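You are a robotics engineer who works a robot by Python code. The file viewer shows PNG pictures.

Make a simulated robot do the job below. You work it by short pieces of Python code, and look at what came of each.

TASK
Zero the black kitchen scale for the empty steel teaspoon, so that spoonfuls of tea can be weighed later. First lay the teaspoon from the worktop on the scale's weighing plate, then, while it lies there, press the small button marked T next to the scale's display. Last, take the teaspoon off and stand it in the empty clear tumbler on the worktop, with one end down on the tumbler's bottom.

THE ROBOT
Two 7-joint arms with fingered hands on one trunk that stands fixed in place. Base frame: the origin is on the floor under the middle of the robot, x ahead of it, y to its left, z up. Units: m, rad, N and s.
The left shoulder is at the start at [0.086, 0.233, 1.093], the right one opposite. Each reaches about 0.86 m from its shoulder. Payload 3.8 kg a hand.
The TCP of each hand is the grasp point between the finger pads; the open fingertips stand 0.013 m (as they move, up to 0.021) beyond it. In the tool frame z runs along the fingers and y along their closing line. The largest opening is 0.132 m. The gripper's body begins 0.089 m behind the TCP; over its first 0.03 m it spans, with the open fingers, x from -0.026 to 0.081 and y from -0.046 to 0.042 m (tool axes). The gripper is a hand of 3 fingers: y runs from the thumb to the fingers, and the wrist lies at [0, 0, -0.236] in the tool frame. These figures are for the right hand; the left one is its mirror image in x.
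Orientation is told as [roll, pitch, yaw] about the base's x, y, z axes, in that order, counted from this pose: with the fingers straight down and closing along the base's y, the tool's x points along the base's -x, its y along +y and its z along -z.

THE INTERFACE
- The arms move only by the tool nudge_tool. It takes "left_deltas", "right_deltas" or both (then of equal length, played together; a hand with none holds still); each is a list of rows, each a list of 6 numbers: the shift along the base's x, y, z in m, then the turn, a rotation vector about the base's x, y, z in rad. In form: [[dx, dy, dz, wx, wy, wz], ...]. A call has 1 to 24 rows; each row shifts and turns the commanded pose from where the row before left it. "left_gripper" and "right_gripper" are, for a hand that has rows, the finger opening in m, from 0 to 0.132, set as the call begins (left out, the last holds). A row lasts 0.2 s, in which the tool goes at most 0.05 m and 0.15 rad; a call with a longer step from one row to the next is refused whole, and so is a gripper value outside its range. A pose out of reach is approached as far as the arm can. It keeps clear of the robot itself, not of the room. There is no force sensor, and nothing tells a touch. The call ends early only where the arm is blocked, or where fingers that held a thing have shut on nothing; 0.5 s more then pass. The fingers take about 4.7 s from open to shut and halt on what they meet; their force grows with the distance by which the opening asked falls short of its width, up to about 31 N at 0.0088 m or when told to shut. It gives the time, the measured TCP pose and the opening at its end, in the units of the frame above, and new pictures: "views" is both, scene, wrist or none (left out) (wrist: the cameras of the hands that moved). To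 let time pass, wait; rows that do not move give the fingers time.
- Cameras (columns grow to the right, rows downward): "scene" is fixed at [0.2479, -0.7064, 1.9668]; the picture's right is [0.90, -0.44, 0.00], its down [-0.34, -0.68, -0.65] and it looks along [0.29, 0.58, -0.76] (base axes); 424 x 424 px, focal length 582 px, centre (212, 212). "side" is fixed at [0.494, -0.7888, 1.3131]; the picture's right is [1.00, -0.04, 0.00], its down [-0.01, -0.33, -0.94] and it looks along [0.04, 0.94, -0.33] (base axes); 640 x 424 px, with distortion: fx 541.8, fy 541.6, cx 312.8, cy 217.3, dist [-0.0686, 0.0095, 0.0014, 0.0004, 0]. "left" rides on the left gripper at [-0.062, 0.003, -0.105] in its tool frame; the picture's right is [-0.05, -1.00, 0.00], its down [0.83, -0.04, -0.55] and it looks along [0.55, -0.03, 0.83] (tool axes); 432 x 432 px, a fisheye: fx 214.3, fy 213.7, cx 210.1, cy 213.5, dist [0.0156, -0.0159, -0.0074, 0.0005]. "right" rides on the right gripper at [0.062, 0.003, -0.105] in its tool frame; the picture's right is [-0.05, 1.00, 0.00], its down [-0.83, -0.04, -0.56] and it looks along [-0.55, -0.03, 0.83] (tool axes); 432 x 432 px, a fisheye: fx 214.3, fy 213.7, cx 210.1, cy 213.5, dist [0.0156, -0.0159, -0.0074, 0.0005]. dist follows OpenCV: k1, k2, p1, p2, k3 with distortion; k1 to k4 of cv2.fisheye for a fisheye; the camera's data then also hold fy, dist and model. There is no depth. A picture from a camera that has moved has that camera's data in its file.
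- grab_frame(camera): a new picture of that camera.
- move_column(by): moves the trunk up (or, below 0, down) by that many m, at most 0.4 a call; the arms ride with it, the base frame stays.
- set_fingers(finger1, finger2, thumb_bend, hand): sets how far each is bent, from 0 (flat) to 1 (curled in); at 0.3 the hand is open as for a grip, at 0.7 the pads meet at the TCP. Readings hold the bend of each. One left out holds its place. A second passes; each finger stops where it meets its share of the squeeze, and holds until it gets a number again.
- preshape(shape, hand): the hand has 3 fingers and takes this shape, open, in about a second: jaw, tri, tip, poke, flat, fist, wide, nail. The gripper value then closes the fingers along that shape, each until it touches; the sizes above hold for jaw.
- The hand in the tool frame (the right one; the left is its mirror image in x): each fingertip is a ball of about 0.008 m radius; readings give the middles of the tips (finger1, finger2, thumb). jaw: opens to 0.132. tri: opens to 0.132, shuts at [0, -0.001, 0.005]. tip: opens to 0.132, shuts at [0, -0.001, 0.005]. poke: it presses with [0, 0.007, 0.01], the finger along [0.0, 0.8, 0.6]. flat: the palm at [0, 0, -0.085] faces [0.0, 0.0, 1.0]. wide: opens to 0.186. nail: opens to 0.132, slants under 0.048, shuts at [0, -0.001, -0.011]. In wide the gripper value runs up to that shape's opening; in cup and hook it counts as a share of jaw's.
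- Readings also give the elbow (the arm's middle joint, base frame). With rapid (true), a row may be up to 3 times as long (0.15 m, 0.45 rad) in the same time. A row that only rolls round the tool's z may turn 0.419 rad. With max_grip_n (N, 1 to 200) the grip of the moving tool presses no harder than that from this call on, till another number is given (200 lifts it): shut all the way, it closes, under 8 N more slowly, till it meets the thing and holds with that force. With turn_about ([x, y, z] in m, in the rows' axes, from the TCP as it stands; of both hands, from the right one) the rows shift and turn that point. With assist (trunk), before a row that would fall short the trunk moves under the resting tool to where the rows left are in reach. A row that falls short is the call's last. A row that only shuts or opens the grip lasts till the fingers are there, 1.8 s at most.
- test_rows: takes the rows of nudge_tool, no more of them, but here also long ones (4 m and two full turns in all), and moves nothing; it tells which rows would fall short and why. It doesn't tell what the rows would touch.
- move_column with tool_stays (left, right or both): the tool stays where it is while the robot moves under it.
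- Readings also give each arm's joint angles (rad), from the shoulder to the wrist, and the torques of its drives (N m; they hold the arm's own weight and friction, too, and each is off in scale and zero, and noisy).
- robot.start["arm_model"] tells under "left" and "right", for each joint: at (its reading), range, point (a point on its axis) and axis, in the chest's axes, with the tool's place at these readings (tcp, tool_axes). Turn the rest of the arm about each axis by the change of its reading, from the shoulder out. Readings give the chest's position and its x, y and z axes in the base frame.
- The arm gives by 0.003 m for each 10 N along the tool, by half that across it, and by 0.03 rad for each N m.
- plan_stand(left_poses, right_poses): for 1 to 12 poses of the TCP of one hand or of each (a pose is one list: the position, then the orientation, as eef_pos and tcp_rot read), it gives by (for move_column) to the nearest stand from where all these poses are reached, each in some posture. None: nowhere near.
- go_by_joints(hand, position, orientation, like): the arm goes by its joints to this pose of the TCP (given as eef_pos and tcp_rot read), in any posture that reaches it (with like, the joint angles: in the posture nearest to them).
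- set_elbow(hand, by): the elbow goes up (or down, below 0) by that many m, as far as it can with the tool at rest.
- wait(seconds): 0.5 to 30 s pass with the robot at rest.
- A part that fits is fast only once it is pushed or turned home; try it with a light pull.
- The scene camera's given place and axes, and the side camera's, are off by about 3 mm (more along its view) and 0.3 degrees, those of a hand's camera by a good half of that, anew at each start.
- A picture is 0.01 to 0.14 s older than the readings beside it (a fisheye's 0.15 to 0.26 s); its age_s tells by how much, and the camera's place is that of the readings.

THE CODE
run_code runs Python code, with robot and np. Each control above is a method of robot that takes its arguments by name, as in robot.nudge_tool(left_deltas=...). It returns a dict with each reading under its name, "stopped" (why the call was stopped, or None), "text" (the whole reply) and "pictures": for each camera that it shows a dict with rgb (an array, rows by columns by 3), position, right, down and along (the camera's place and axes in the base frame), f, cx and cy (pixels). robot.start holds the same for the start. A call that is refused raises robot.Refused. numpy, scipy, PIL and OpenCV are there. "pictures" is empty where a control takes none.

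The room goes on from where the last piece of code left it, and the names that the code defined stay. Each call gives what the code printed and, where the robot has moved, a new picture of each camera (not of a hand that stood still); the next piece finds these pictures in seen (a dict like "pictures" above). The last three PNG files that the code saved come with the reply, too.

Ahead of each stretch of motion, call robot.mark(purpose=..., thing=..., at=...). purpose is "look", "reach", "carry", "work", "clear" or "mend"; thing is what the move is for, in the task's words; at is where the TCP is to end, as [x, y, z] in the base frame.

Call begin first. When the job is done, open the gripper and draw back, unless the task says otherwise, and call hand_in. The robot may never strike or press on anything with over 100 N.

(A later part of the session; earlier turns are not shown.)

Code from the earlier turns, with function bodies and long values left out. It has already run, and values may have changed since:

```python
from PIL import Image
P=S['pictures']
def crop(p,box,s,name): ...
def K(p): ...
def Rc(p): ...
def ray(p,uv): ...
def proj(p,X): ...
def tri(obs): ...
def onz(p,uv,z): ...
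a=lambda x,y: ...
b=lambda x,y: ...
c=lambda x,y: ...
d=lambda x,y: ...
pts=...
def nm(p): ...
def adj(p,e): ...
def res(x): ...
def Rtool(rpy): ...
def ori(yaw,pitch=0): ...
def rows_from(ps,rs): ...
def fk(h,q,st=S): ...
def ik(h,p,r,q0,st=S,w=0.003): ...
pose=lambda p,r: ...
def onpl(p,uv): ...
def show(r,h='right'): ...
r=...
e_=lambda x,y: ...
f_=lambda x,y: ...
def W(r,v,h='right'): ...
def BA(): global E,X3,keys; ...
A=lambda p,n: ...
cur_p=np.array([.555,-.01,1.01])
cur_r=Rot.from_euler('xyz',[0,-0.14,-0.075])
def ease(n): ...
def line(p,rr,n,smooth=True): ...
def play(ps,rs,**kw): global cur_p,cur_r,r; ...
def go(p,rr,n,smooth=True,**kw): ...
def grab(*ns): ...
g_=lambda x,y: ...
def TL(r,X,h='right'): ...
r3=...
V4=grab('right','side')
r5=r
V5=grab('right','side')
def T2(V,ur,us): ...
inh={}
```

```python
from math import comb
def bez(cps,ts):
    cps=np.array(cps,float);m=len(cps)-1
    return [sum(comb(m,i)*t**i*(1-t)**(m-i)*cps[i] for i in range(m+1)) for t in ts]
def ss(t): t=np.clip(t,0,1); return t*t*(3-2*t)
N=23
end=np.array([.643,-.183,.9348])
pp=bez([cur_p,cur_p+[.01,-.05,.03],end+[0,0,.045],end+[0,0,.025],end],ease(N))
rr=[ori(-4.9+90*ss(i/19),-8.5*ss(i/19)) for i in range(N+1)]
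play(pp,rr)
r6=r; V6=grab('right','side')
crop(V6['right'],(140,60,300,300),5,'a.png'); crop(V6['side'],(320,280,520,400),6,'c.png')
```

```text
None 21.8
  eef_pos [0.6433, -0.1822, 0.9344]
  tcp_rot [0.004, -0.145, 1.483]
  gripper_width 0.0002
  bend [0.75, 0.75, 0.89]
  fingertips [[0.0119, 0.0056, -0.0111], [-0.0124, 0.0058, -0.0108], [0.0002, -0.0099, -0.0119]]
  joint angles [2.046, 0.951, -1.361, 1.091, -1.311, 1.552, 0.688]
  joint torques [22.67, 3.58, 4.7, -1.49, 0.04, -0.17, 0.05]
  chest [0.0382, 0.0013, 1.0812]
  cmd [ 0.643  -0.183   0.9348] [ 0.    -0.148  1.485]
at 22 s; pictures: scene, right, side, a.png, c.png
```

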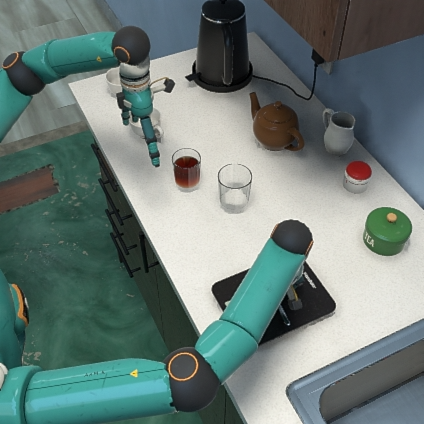

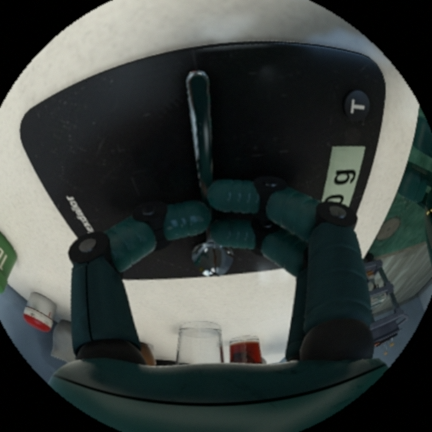

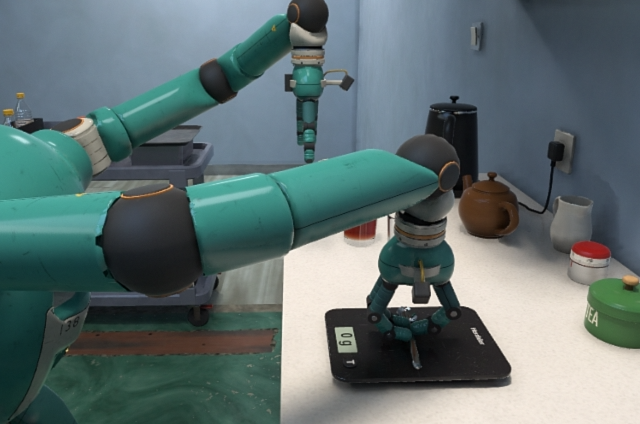

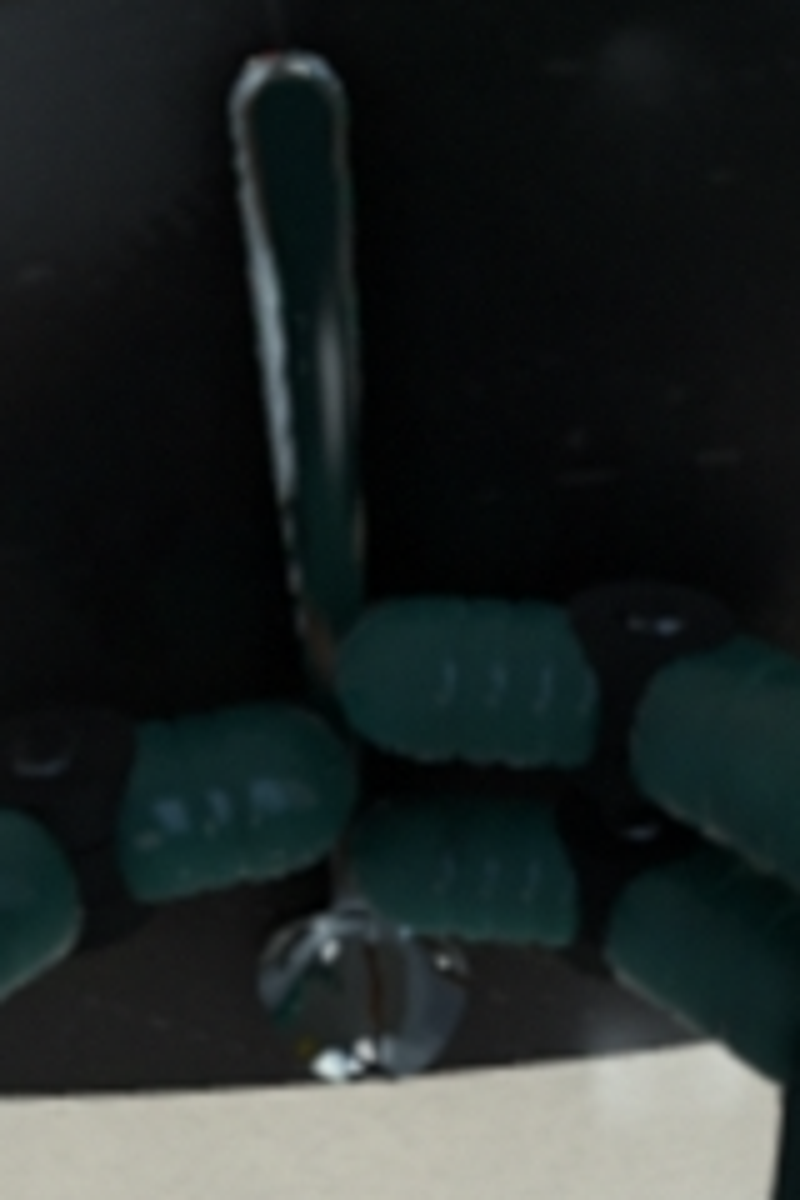

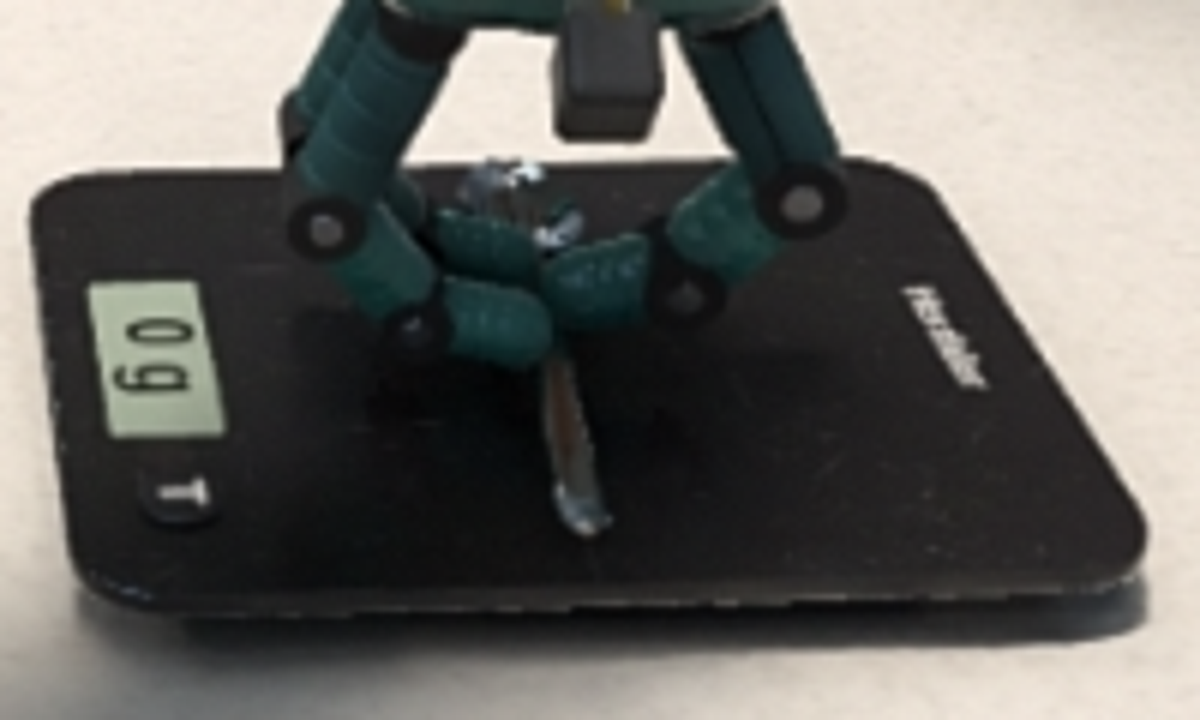

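```python
for ur,us in [((285,53),(588,538)),((365,1082),(520,160))]:
    print(tri([(A(V6['right'],'right'),(140+ur[0]/5,60+ur[1]/5)),(A(V6['side'],'side'),(320+us[0]/6,280+us[1]/6))]))
def cropg(p,box,s,name,g=0.55):
    im=Image.fromarray((255*(p['rgb']/255.)**g).astype(np.uint8)).crop(box)
    im.resize((im.width*s,im.height*s),Image.BICUBIC).save(name)
cropg(V6['right'],(310,70,400,170),10,'a.png'); cropg(V6['side'],(360,295,470,385),10,'c.png')
for k in ['T','d3','d4']: print(k,(proj(A(V6['right'],'right'),X3[k])-[310,70])*10)
```

```text
(array([ 0.6399, -0.2554,  0.9317]), [[-1.7, -0.1], [-0.6, -0.1]])
(array([ 0.649 , -0.1395,  0.9528]), [[-0.6, -1.4], [-0.3, -0.7]])
T [[437.91457487 373.94544772]]
d3 [[179.66849446 766.50571795]]
d4 [[524.55195471 756.03648205]]
at 22 s; pictures: a.png, c.png
```

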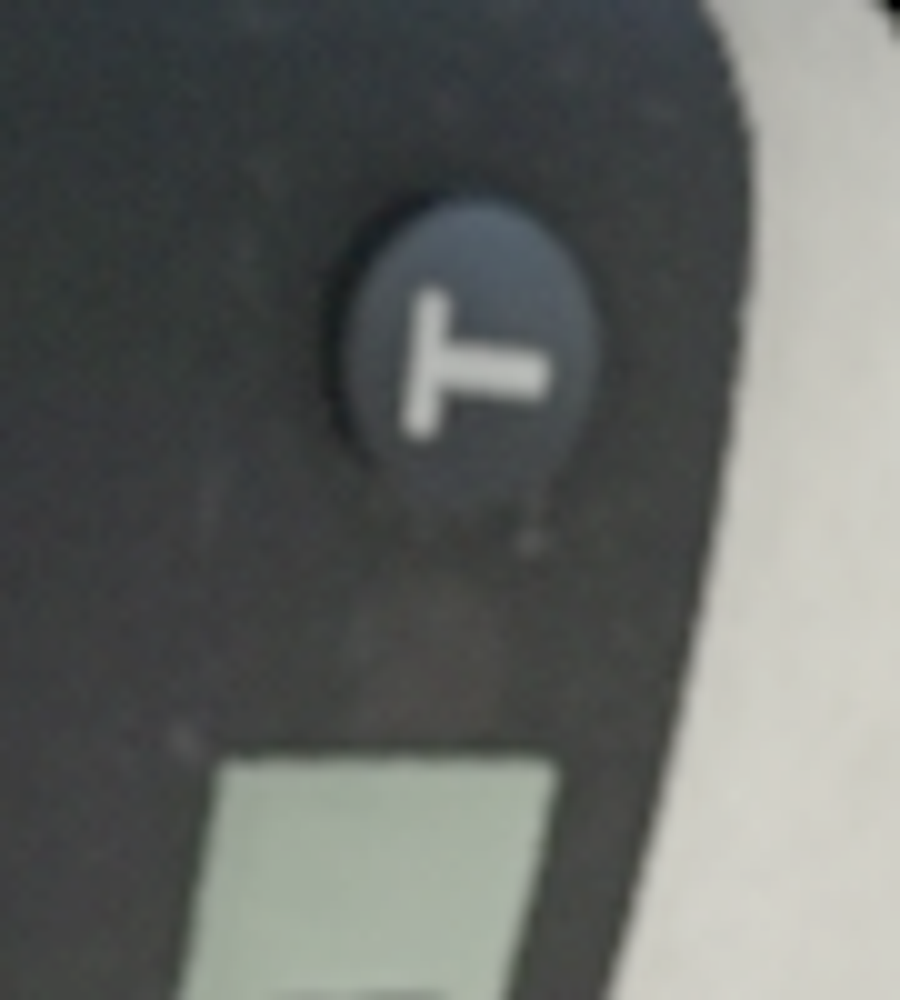

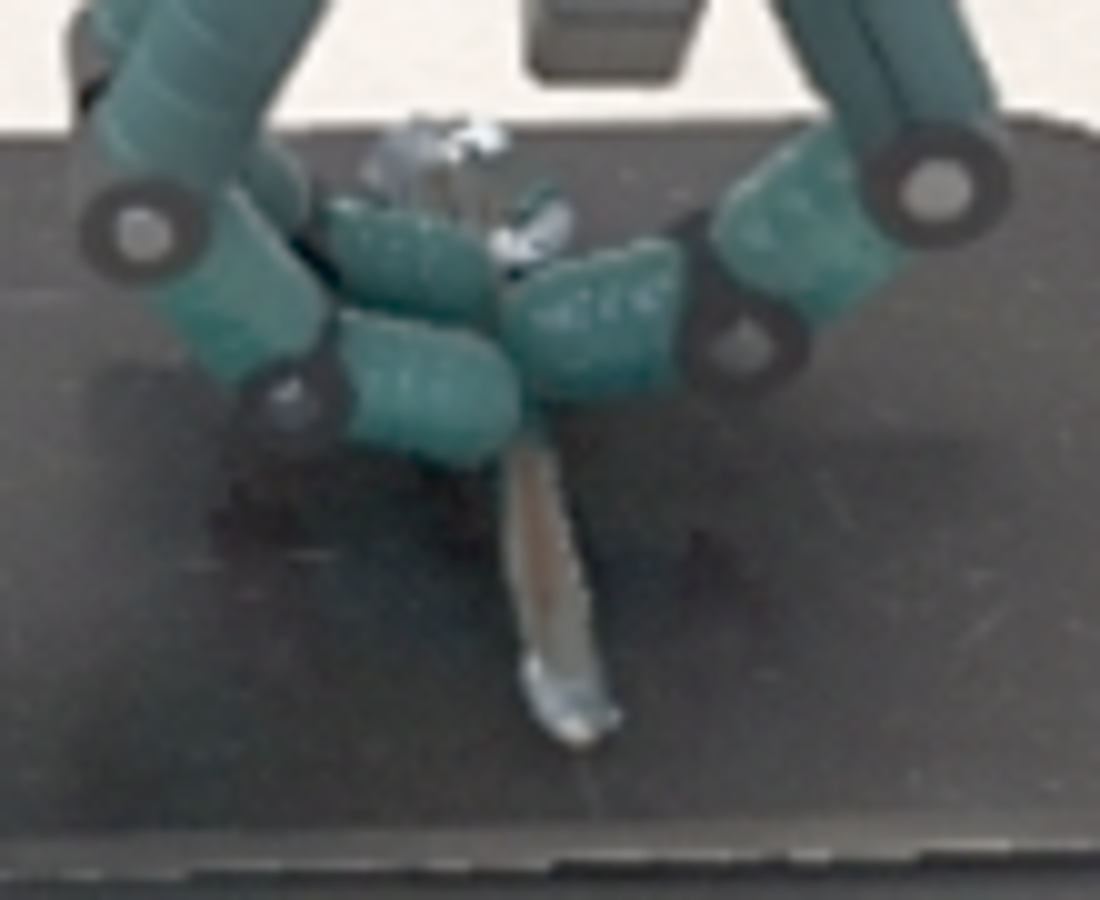

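```python
go(cur_p+[0,.001,-.0012],cur_r,1)
robot.mark(purpose='clear',thing='teaspoon',at=[0.643,-0.182,0.97])
play([cur_p,cur_p],[cur_r,cur_r],right_gripper=0.022)
r7=r; V7=grab('right','side')
cropg(V7['right'],(140,60,300,300),5,'a.png'); cropg(V7['side'],(320,280,520,400),6,'c.png',.7)
```

```text
None 22.5
  eef_pos [0.6434, -0.1824, 0.9335]
  tcp_rot [0.004, -0.145, 1.483]
  gripper_width 0.0002
  bend [0.75, 0.75, 0.89]
  fingertips [[0.0119, 0.0056, -0.0111], [-0.0124, 0.0058, -0.0108], [0.0002, -0.0099, -0.0119]]
  joint angles [2.046, 0.951, -1.361, 1.094, -1.311, 1.55, 0.693]
  joint torques [22.39, 3.59, 4.77, -1.52, 0.03, -0.21, 0.08]
  chest [0.0382, 0.0013, 1.0812]
  cmd [ 0.643  -0.182   0.9336] [ 0.    -0.148  1.485]
None 23.8
  eef_pos [0.6434, -0.1826, 0.9335]
  tcp_rot [0.004, -0.147, 1.483]
  gripper_width 0.021
  bend [0.69, 0.69, 0.53]
  fingertips [[0.0123, 0.0191, -0.0116], [-0.0123, 0.0195, -0.011], [-0.0004, -0.0199, -0.0128]]
  joint angles [2.046, 0.951, -1.36, 1.094, -1.311, 1.55, 0.693]
  joint torques [22.98, 3.23, 4.64, -1.69, 0.05, -0.09, 0.03]
  chest [0.0382, 0.0013, 1.0812]
  cmd [ 0.643  -0.182   0.9336] [ 0.    -0.148  1.485]
at 24 s; pictures: scene, right, side, a.png, c.png
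```

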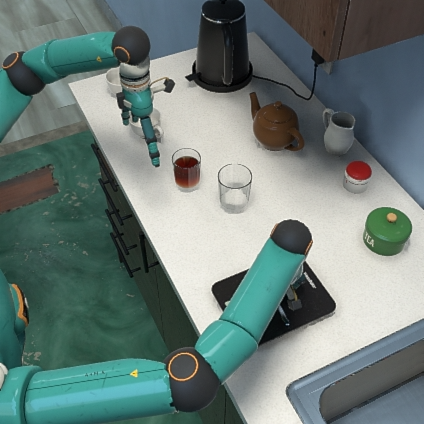

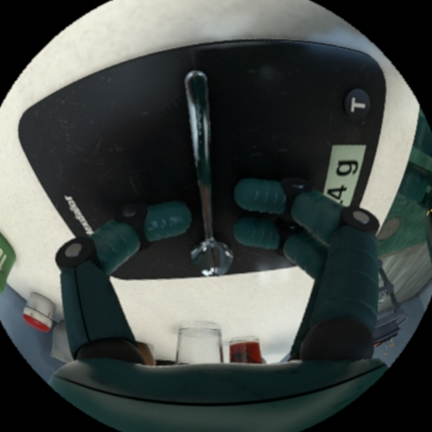

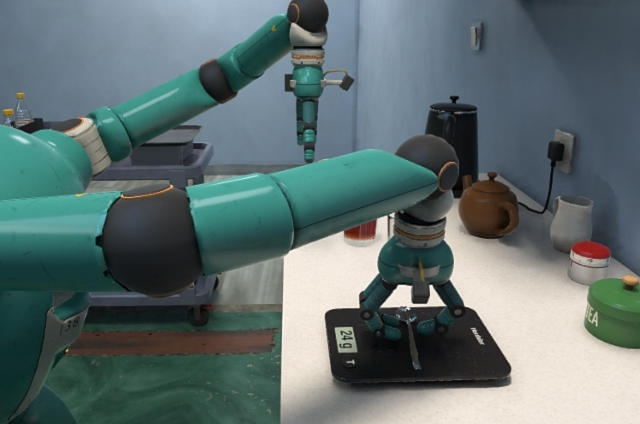

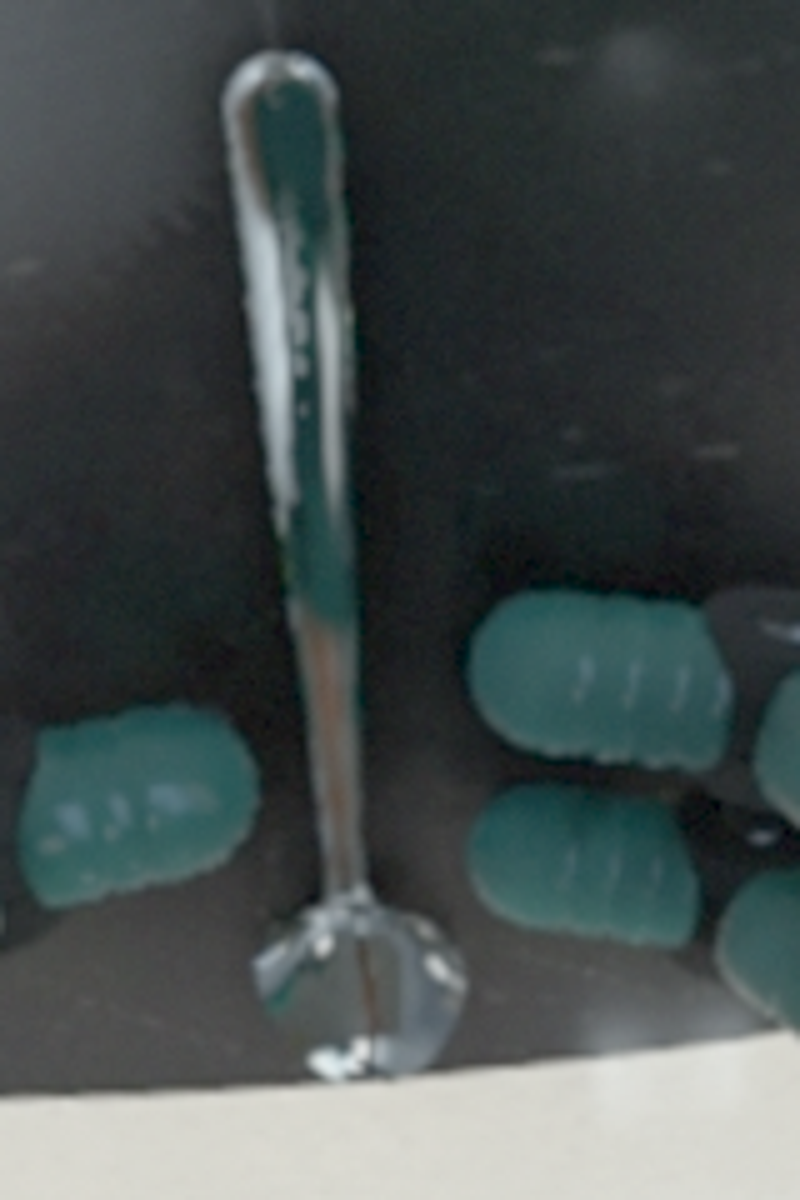

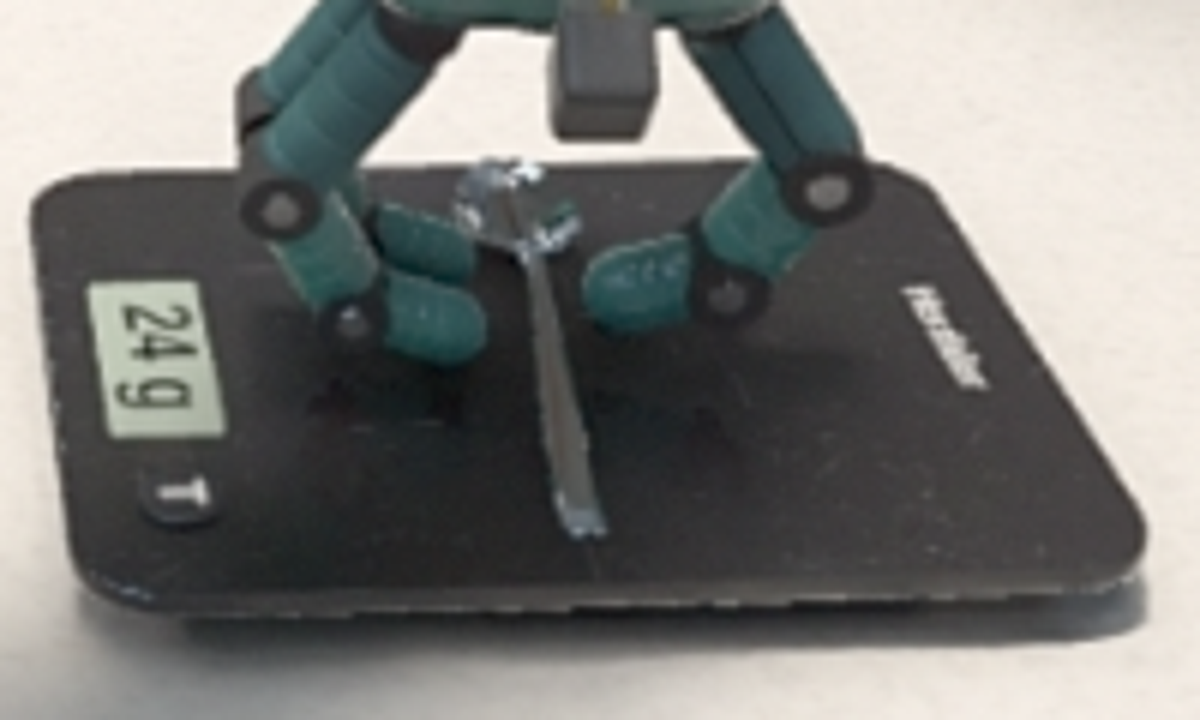

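```python
h_=lambda x,y:(V6['right'],(310+x/10,70+y/10))
pts['T']+=[h_(458,368)];pts['d3']+=[h_(218,762)];pts['d4']+=[h_(559,762)]
BA()
print(onz(A(V6['right'],'right'),h_(470,358)[1],X3['T'][2]))
robot.mark(purpose='reach',thing='button marked T',at=[0.564,-0.236,0.946])
end=np.array([.566,-.236,.975]);N=11
pp=bez([cur_p,cur_p+[0,0,.045],cur_p+[-.02,-.015,.055],end],ease(N))
rr=line(end,ori(89,0),N)[1]
play(pp,rr)
r=robot.preshape(shape='poke',hand='right');show(r)
r8=r; V8=grab('right','side')
print([W(r,t).round(4) for t in r['right_fingertips']])
cropg(V8['right'],(80,60,340,300),4,'a.png',.7); cropg(V8['side'],(290,270,470,400),6,'c.png',.7)
```

```text
cost 30.603284089737592 79 [ 0.8 -0.1  1.6  0.8  1.4  0.4  1.2 -0.4 -0.7 -0.2]
hend [0.5282 0.0047 0.9121] [0.0006 0.0004 0.001 ]
tip [ 0.6674 -0.0079  0.9209] [0.0008 0.0005 0.0008]
neck [ 0.6222 -0.0035  0.9227] [0.0007 0.0005 0.0008]
T [ 0.5621 -0.2366  0.932 ] [0.0007 0.0005 0.0007]
d1 [ 0.5489 -0.1512  0.9294] [0.0007 0.0006 0.0007]
d2 [ 0.5735 -0.1509  0.9298] [0.0007 0.0006 0.0007]
d3 [ 0.5736 -0.2126  0.9299] [0.0006 0.0005 0.0007]
d4 [ 0.5488 -0.2126  0.9299] [0.0007 0.0005 0.0006]
logo [ 0.7371 -0.1808  0.928 ] [0.0012 0.0012 0.0015]
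rim [0.7019 0.0999 1.0014] [0.0014 0.0029 0.0019]
base [0.7027 0.0986 0.9102] [0.0014 0.0031 0.0023]
tea [0.6287 0.2084 0.9939] [0.0014 0.0034 0.0021]
corner [0.4801 0.726  0.9098] [0.0023 0.0082 0.0044]
{'scene': array([ 0.0001,  0.0007, -0.0036,  0.0027,  0.0012,  0.0029]), 'side': array([-0.0006, -0.0013,  0.0001,  0.0001, -0.0029, -0.0025]), 'left': array([ 0.0004,  0.0007,  0.0002, -0.0006,  0.002 , -0.0029]), 'right': array([-0.0015, -0.0014,  0.    , -0.0019,  0.0047, -0.0028])}
[ 0.5615 -0.2373  0.932 ]
None 26.5
  eef_pos [0.5656, -0.2358, 0.9747]
  tcp_rot [0.001, -0.003, 1.55]
  gripper_width 0.0216
  bend [0.69, 0.69, 0.53]
  fingertips [[0.0123, 0.0191, -0.0116], [-0.0123, 0.0195, -0.011], [-0.0004, -0.0199, -0.0128]]
  joint angles [2.136, 1.204, -1.401, 1.494, -1.307, 1.656, 0.794]
  joint torques [19.13, 2.2, 5.07, -2.36, 0.04, 0.04, 0.01]
  chest [0.0388, -0.0002, 1.0809]
  cmd [ 0.566 -0.236  0.975] [0.    0.    1.553]
None 28.1
  eef_pos [0.5655, -0.2358, 0.9748]
  tcp_rot [0.003, -0.003, 1.55]
  gripper_width 0.0
  bend [0.73, 0.73, 1.0]
  fingertips [[0.0122, 0.0163, -0.0188], [-0.012, 0.0152, -0.0188], [-0.0001, 0.0245, -0.0152]]
  joint angles [2.136, 1.204, -1.401, 1.494, -1.307, 1.656, 0.792]
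  joint torques [19.46, 2.18, 5.06, -2.29, -0.05, -0.01, 0.03]
  chest [0.0388, -0.0002, 1.0809]
[array([ 0.549 , -0.2477,  0.9936]), array([ 0.5506, -0.2235,  0.9937]), array([ 0.5411, -0.2352,  0.9901])]
at 28 s; pictures: scene, right, side, a.png, c.png
```

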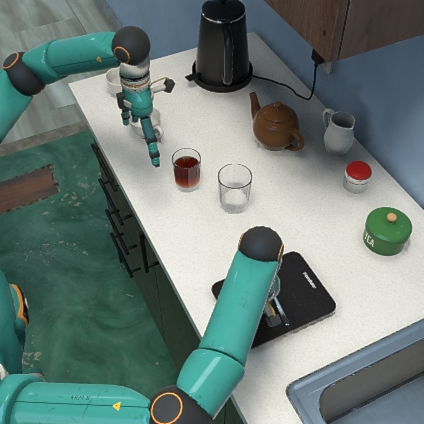

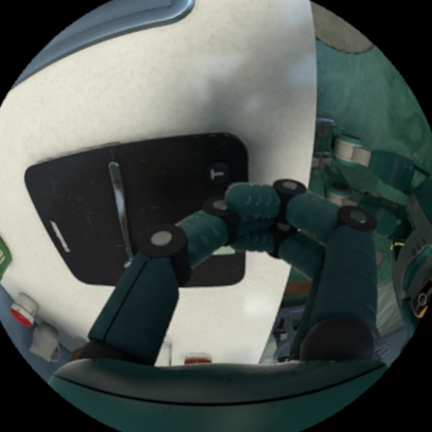

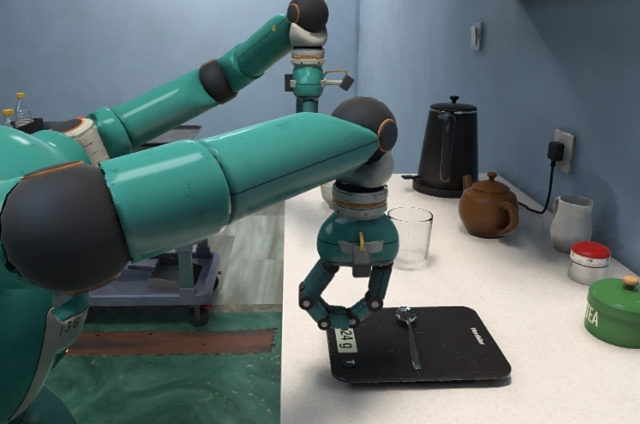

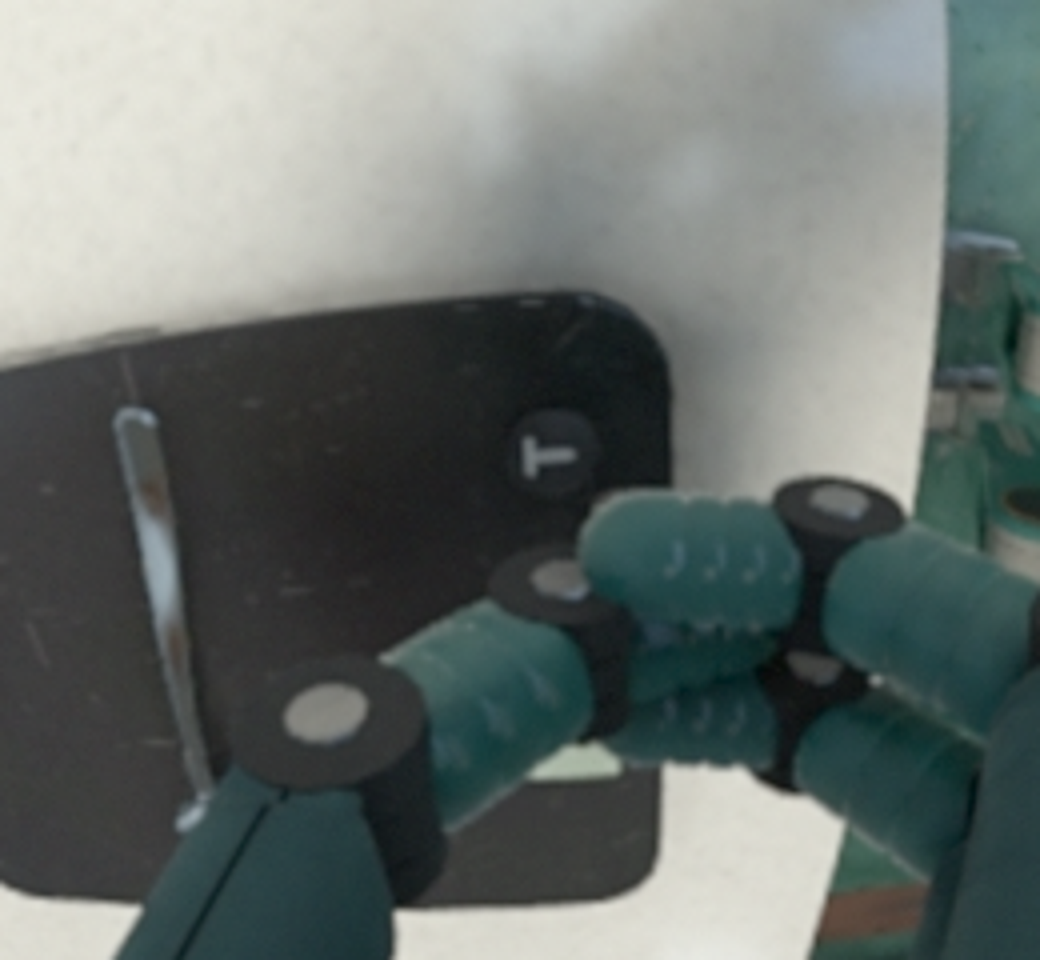

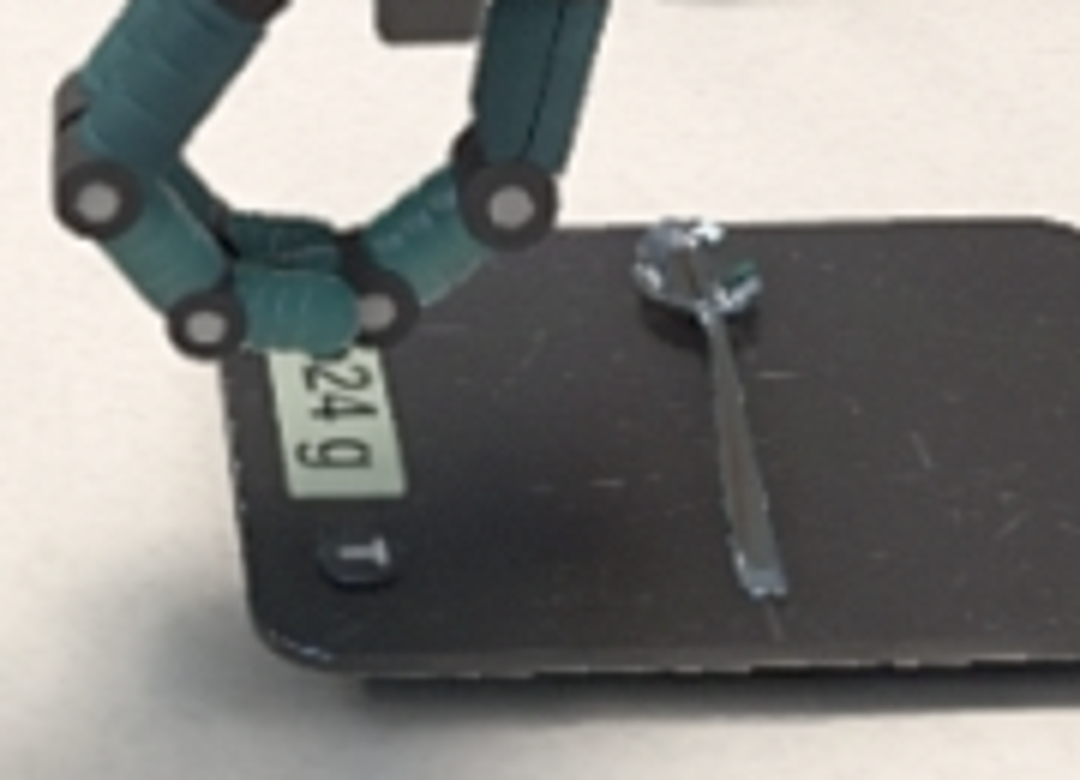

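```python
print(r8['text'])
print(robot.test_rows(right_deltas=[[0,0,0,0,0,0]])['text'])
```

```text
time_s: 28.1
left_eef_pos: [0.5241, 0.2062, 1.1005]
left_tcp_rot: [-0.002, -0.001, 0.0]
left_gripper_width: 0.132
left_shape: jaw
left_bend: [0.3, 0.3, 0.3]
left_fingertips: [[-0.0118, 0.0747, 0.0048], [0.0121, 0.0743, 0.0057], [0.0002, -0.0754, 0.004]]
left_joint angles: [2.218, 1.136, -1.093, 1.452, -1.281, 2.005, -0.656]
left_joint torques: [12.97, 4.1, 4.97, -2.1, -0.06, -0.33, 0.29]
left_elbow: [0.3391, 0.3984, 1.2008]
right_eef_pos: [0.5655, -0.2358, 0.9748]
right_tcp_rot: [0.003, -0.003, 1.55]
right_gripper_width: 0.0
right_shape: poke
right_bend: [0.73, 0.73, 1.0]
right_fingertips: [[0.0122, 0.0163, -0.0188], [-0.012, 0.0152, -0.0188], [-0.0001, 0.0245, -0.0152]]
right_joint angles: [2.136, 1.204, -1.401, 1.494, -1.307, 1.656, 0.792]
right_joint torques: [19.46, 2.18, 5.06, -2.29, -0.05, -0.01, 0.03]
right_elbow: [0.3351, -0.4193, 1.1758]
trunk travel left (down, up): [-0.381, 0.1]
chest position: [0.0388, -0.0002, 1.0809]
chest axes: [[0.8979, 0.0, -0.4402], [0.0, 1.0, 0.0], [0.4402, 0.0, 0.8979]]
every row is in reach
right fingertips at the last pose, as now bent (base frame): [[0.55, -0.247, 0.994], [0.552, -0.223, 0.994], [0.542, -0.235, 0.991]]
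at 28 s; pictures: scene, side
```

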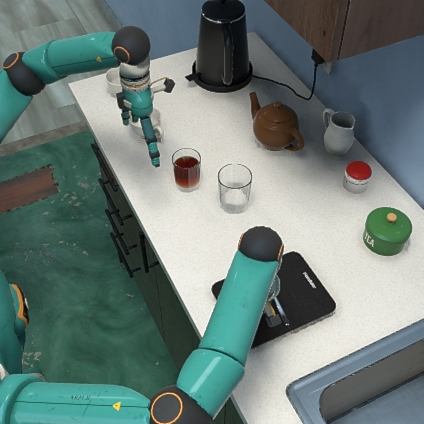

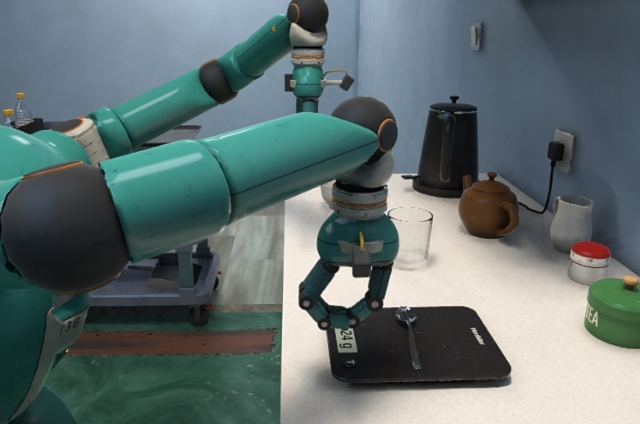

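```python
robot.mark(purpose='mend',thing='button marked T',at=[0.566,-0.236,0.975])
r=robot.set_fingers(finger1=0.4,finger2=0.4,thumb_bend=0.7,hand='right');show(r)
r9=r; V9=grab('right','side')
print([W(r,t).round(4) for t in r['right_fingertips']])
print(onz(A(V8['right'],'right'),(80+553/4,60+452/4),.932))
cropg(V9['right'],(80,60,340,300),4,'a.png',.7); cropg(V9['side'],(270,270,450,400),6,'c.png',.7)
```

```text
None 29.0
  eef_pos [0.5655, -0.2357, 0.9747]
  tcp_rot [0.003, -0.003, 1.55]
  gripper_width 0.0
  bend [0.73, 0.73, 1.0]
  fingertips [[0.0123, 0.015, -0.0191], [-0.0115, 0.0152, -0.0184], [0.0001, 0.0253, -0.018]]
  joint angles [2.136, 1.204, -1.401, 1.494, -1.307, 1.656, 0.792]
  joint torques [19.34, 2.38, 5.04, -2.34, -0.06, -0.01, 0.02]
  chest [0.0388, -0.0002, 1.0809]
[array([ 0.5503, -0.2477,  0.9938]), array([ 0.5506, -0.2239,  0.9932]), array([ 0.5403, -0.2353,  0.9928])]
[ 0.5615 -0.2356  0.932 ]
at 29 s; pictures: scene, side, a.png, c.png
```

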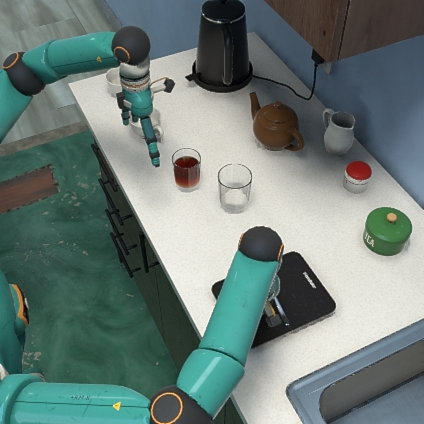

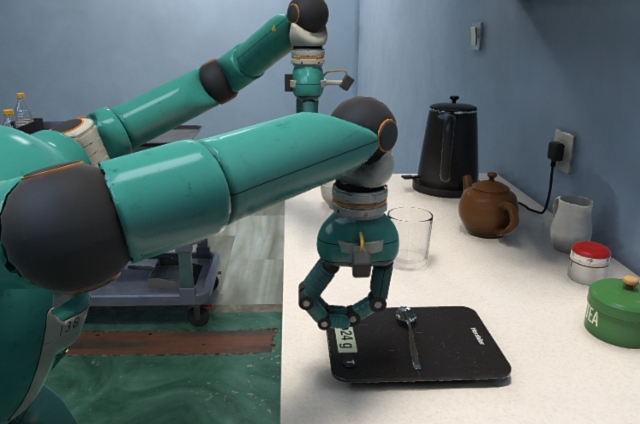

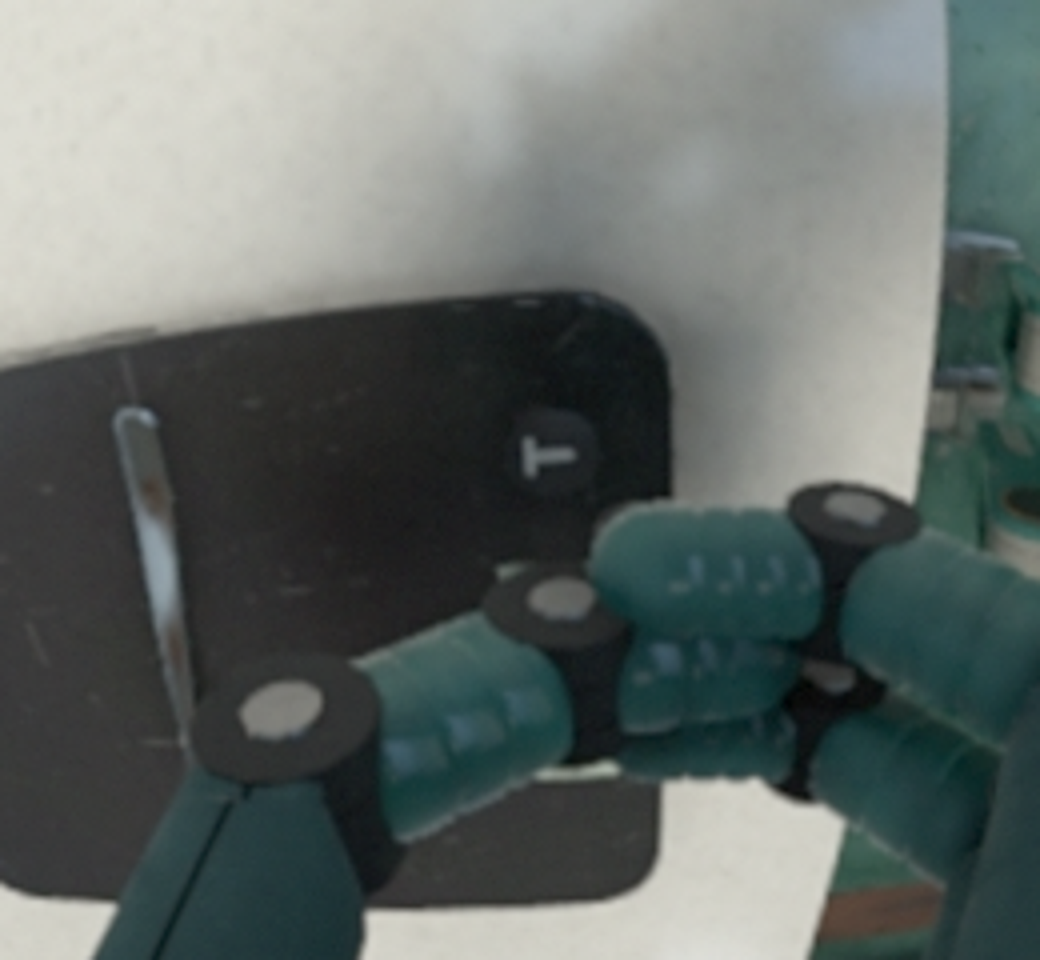

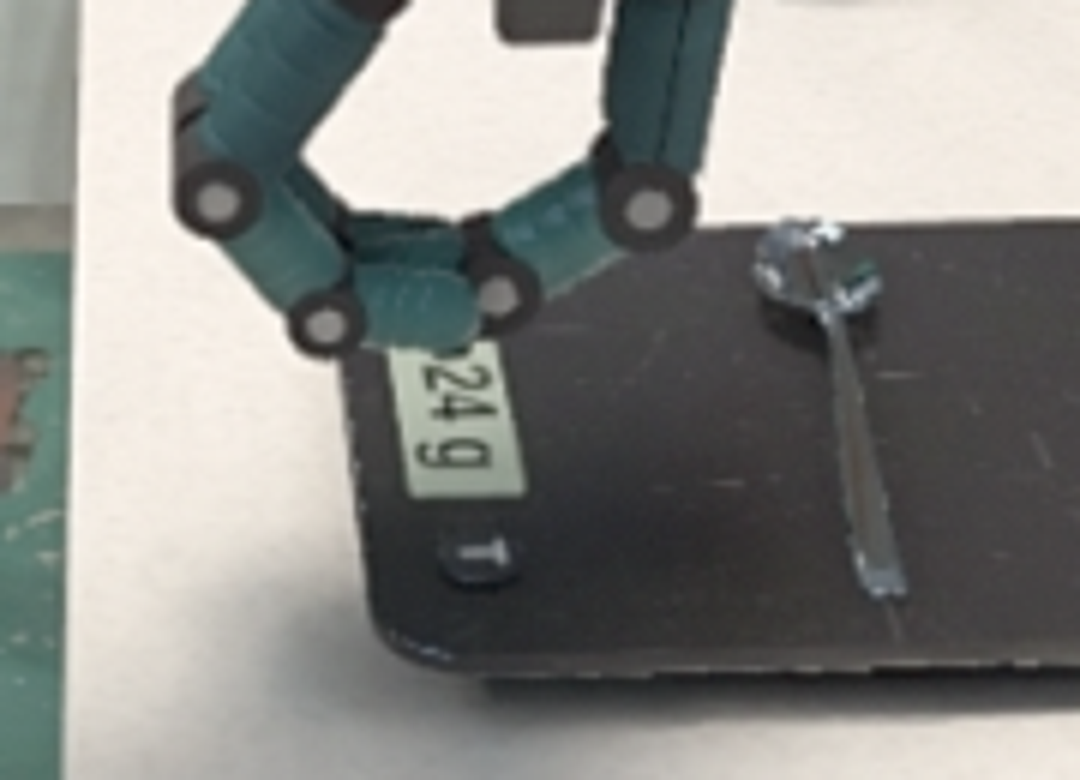

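```python
play([cur_p,cur_p],[cur_r,cur_r],right_gripper=0.132,max_grip_n=200)
print(r['right_shape'])
r9=r; V9=grab('right','side')
cropg(V9['right'],(120,140,380,320),4,'a.png',.6); cropg(V9['side'],(290,270,400,370),10,'c.png',.7)
```

```text
None 29.7
  eef_pos [0.5655, -0.2358, 0.9747]
  tcp_rot [0.003, -0.003, 1.55]
  gripper_width 0.0
  bend [0.73, 0.73, 1.0]
  fingertips [[0.0126, 0.0158, -0.0205], [-0.0116, 0.0175, -0.021], [0.0003, 0.026, -0.0179]]
  joint angles [2.136, 1.204, -1.401, 1.494, -1.307, 1.656, 0.792]
  joint torques [19.35, 2.35, 5.06, -2.33, -0.07, -0.02, 0.03]
  chest [0.0388, -0.0002, 1.0809]
  cmd [ 0.566 -0.236  0.975] [0.    0.    1.553]
poke
at 30 s; pictures: scene, side, a.png, c.png
```

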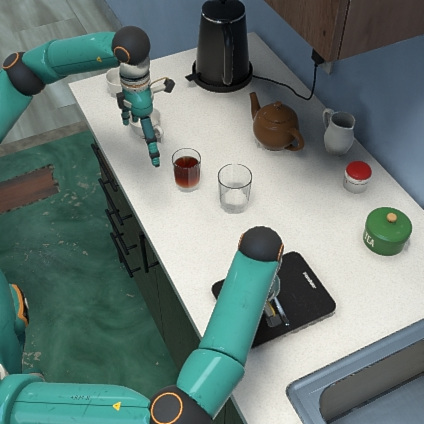

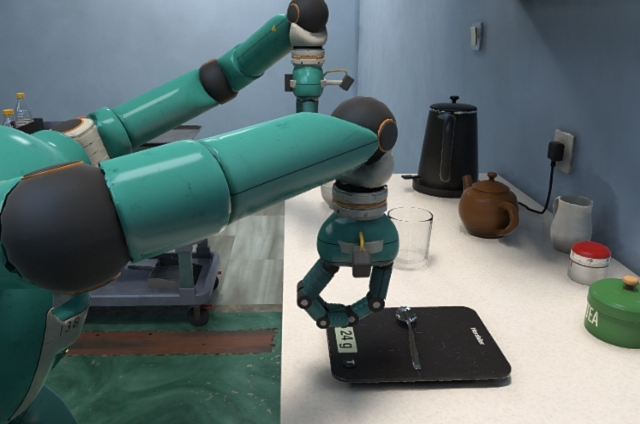

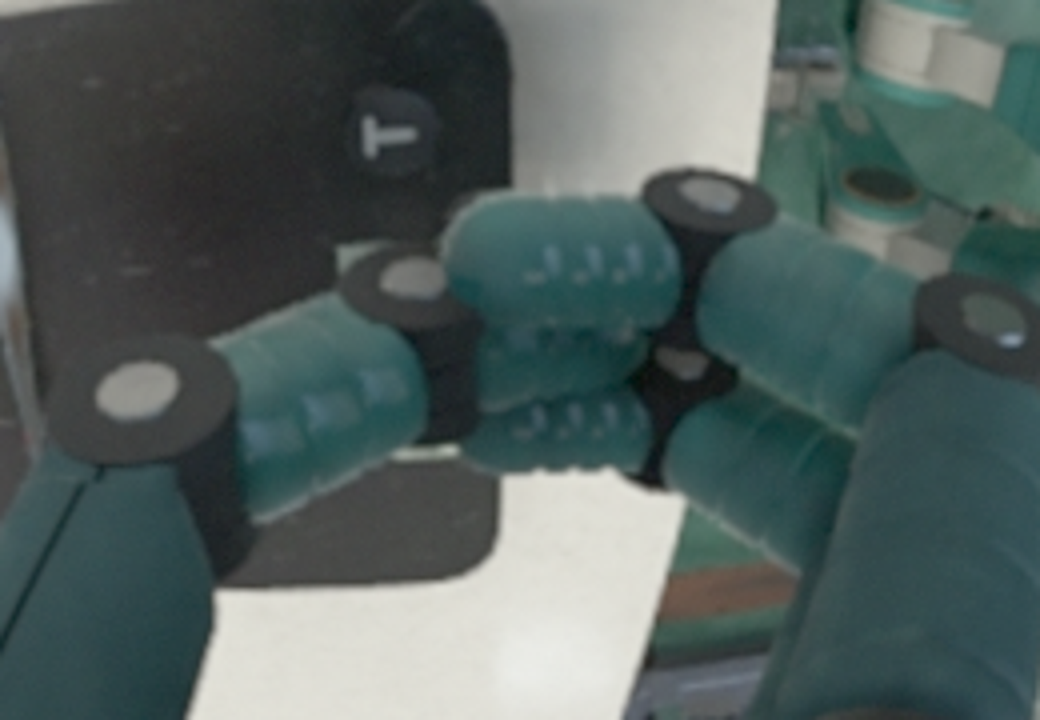

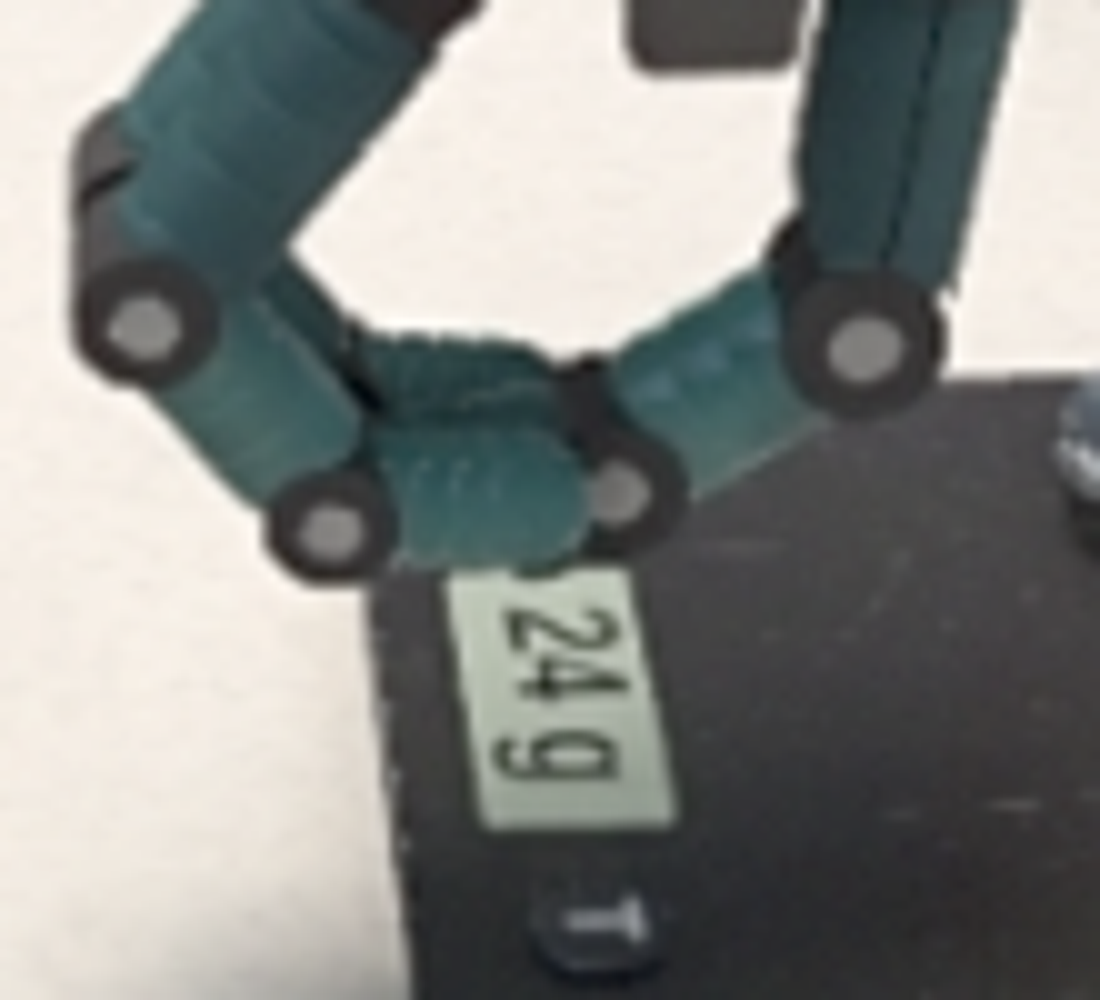

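```python
r=robot.preshape(shape='nail',hand='right');show(r)
r9=r; V9=grab('right','side')
cropg(V9['right'],(120,140,380,320),4,'a.png',.6); cropg(V9['side'],(290,270,400,370),10,'c.png',.7)
```

```text
None 30.6
  eef_pos [0.5655, -0.2357, 0.9747]
  tcp_rot [0.003, -0.003, 1.55]
  gripper_width 0.1316
  bend [0.29, 0.28, 0.24]
  fingertips [[0.0117, 0.0752, 0.005], [-0.0116, 0.0753, 0.0049], [0.0, -0.0715, 0.0073]]
  joint angles [2.136, 1.204, -1.401, 1.494, -1.307, 1.656, 0.792]
  joint torques [19.52, 2.3, 5.08, -2.41, -0.07, 0.01, 0.02]
  chest [0.0388, -0.0002, 1.0809]
at 31 s; pictures: scene, right, side, a.png, c.png
```

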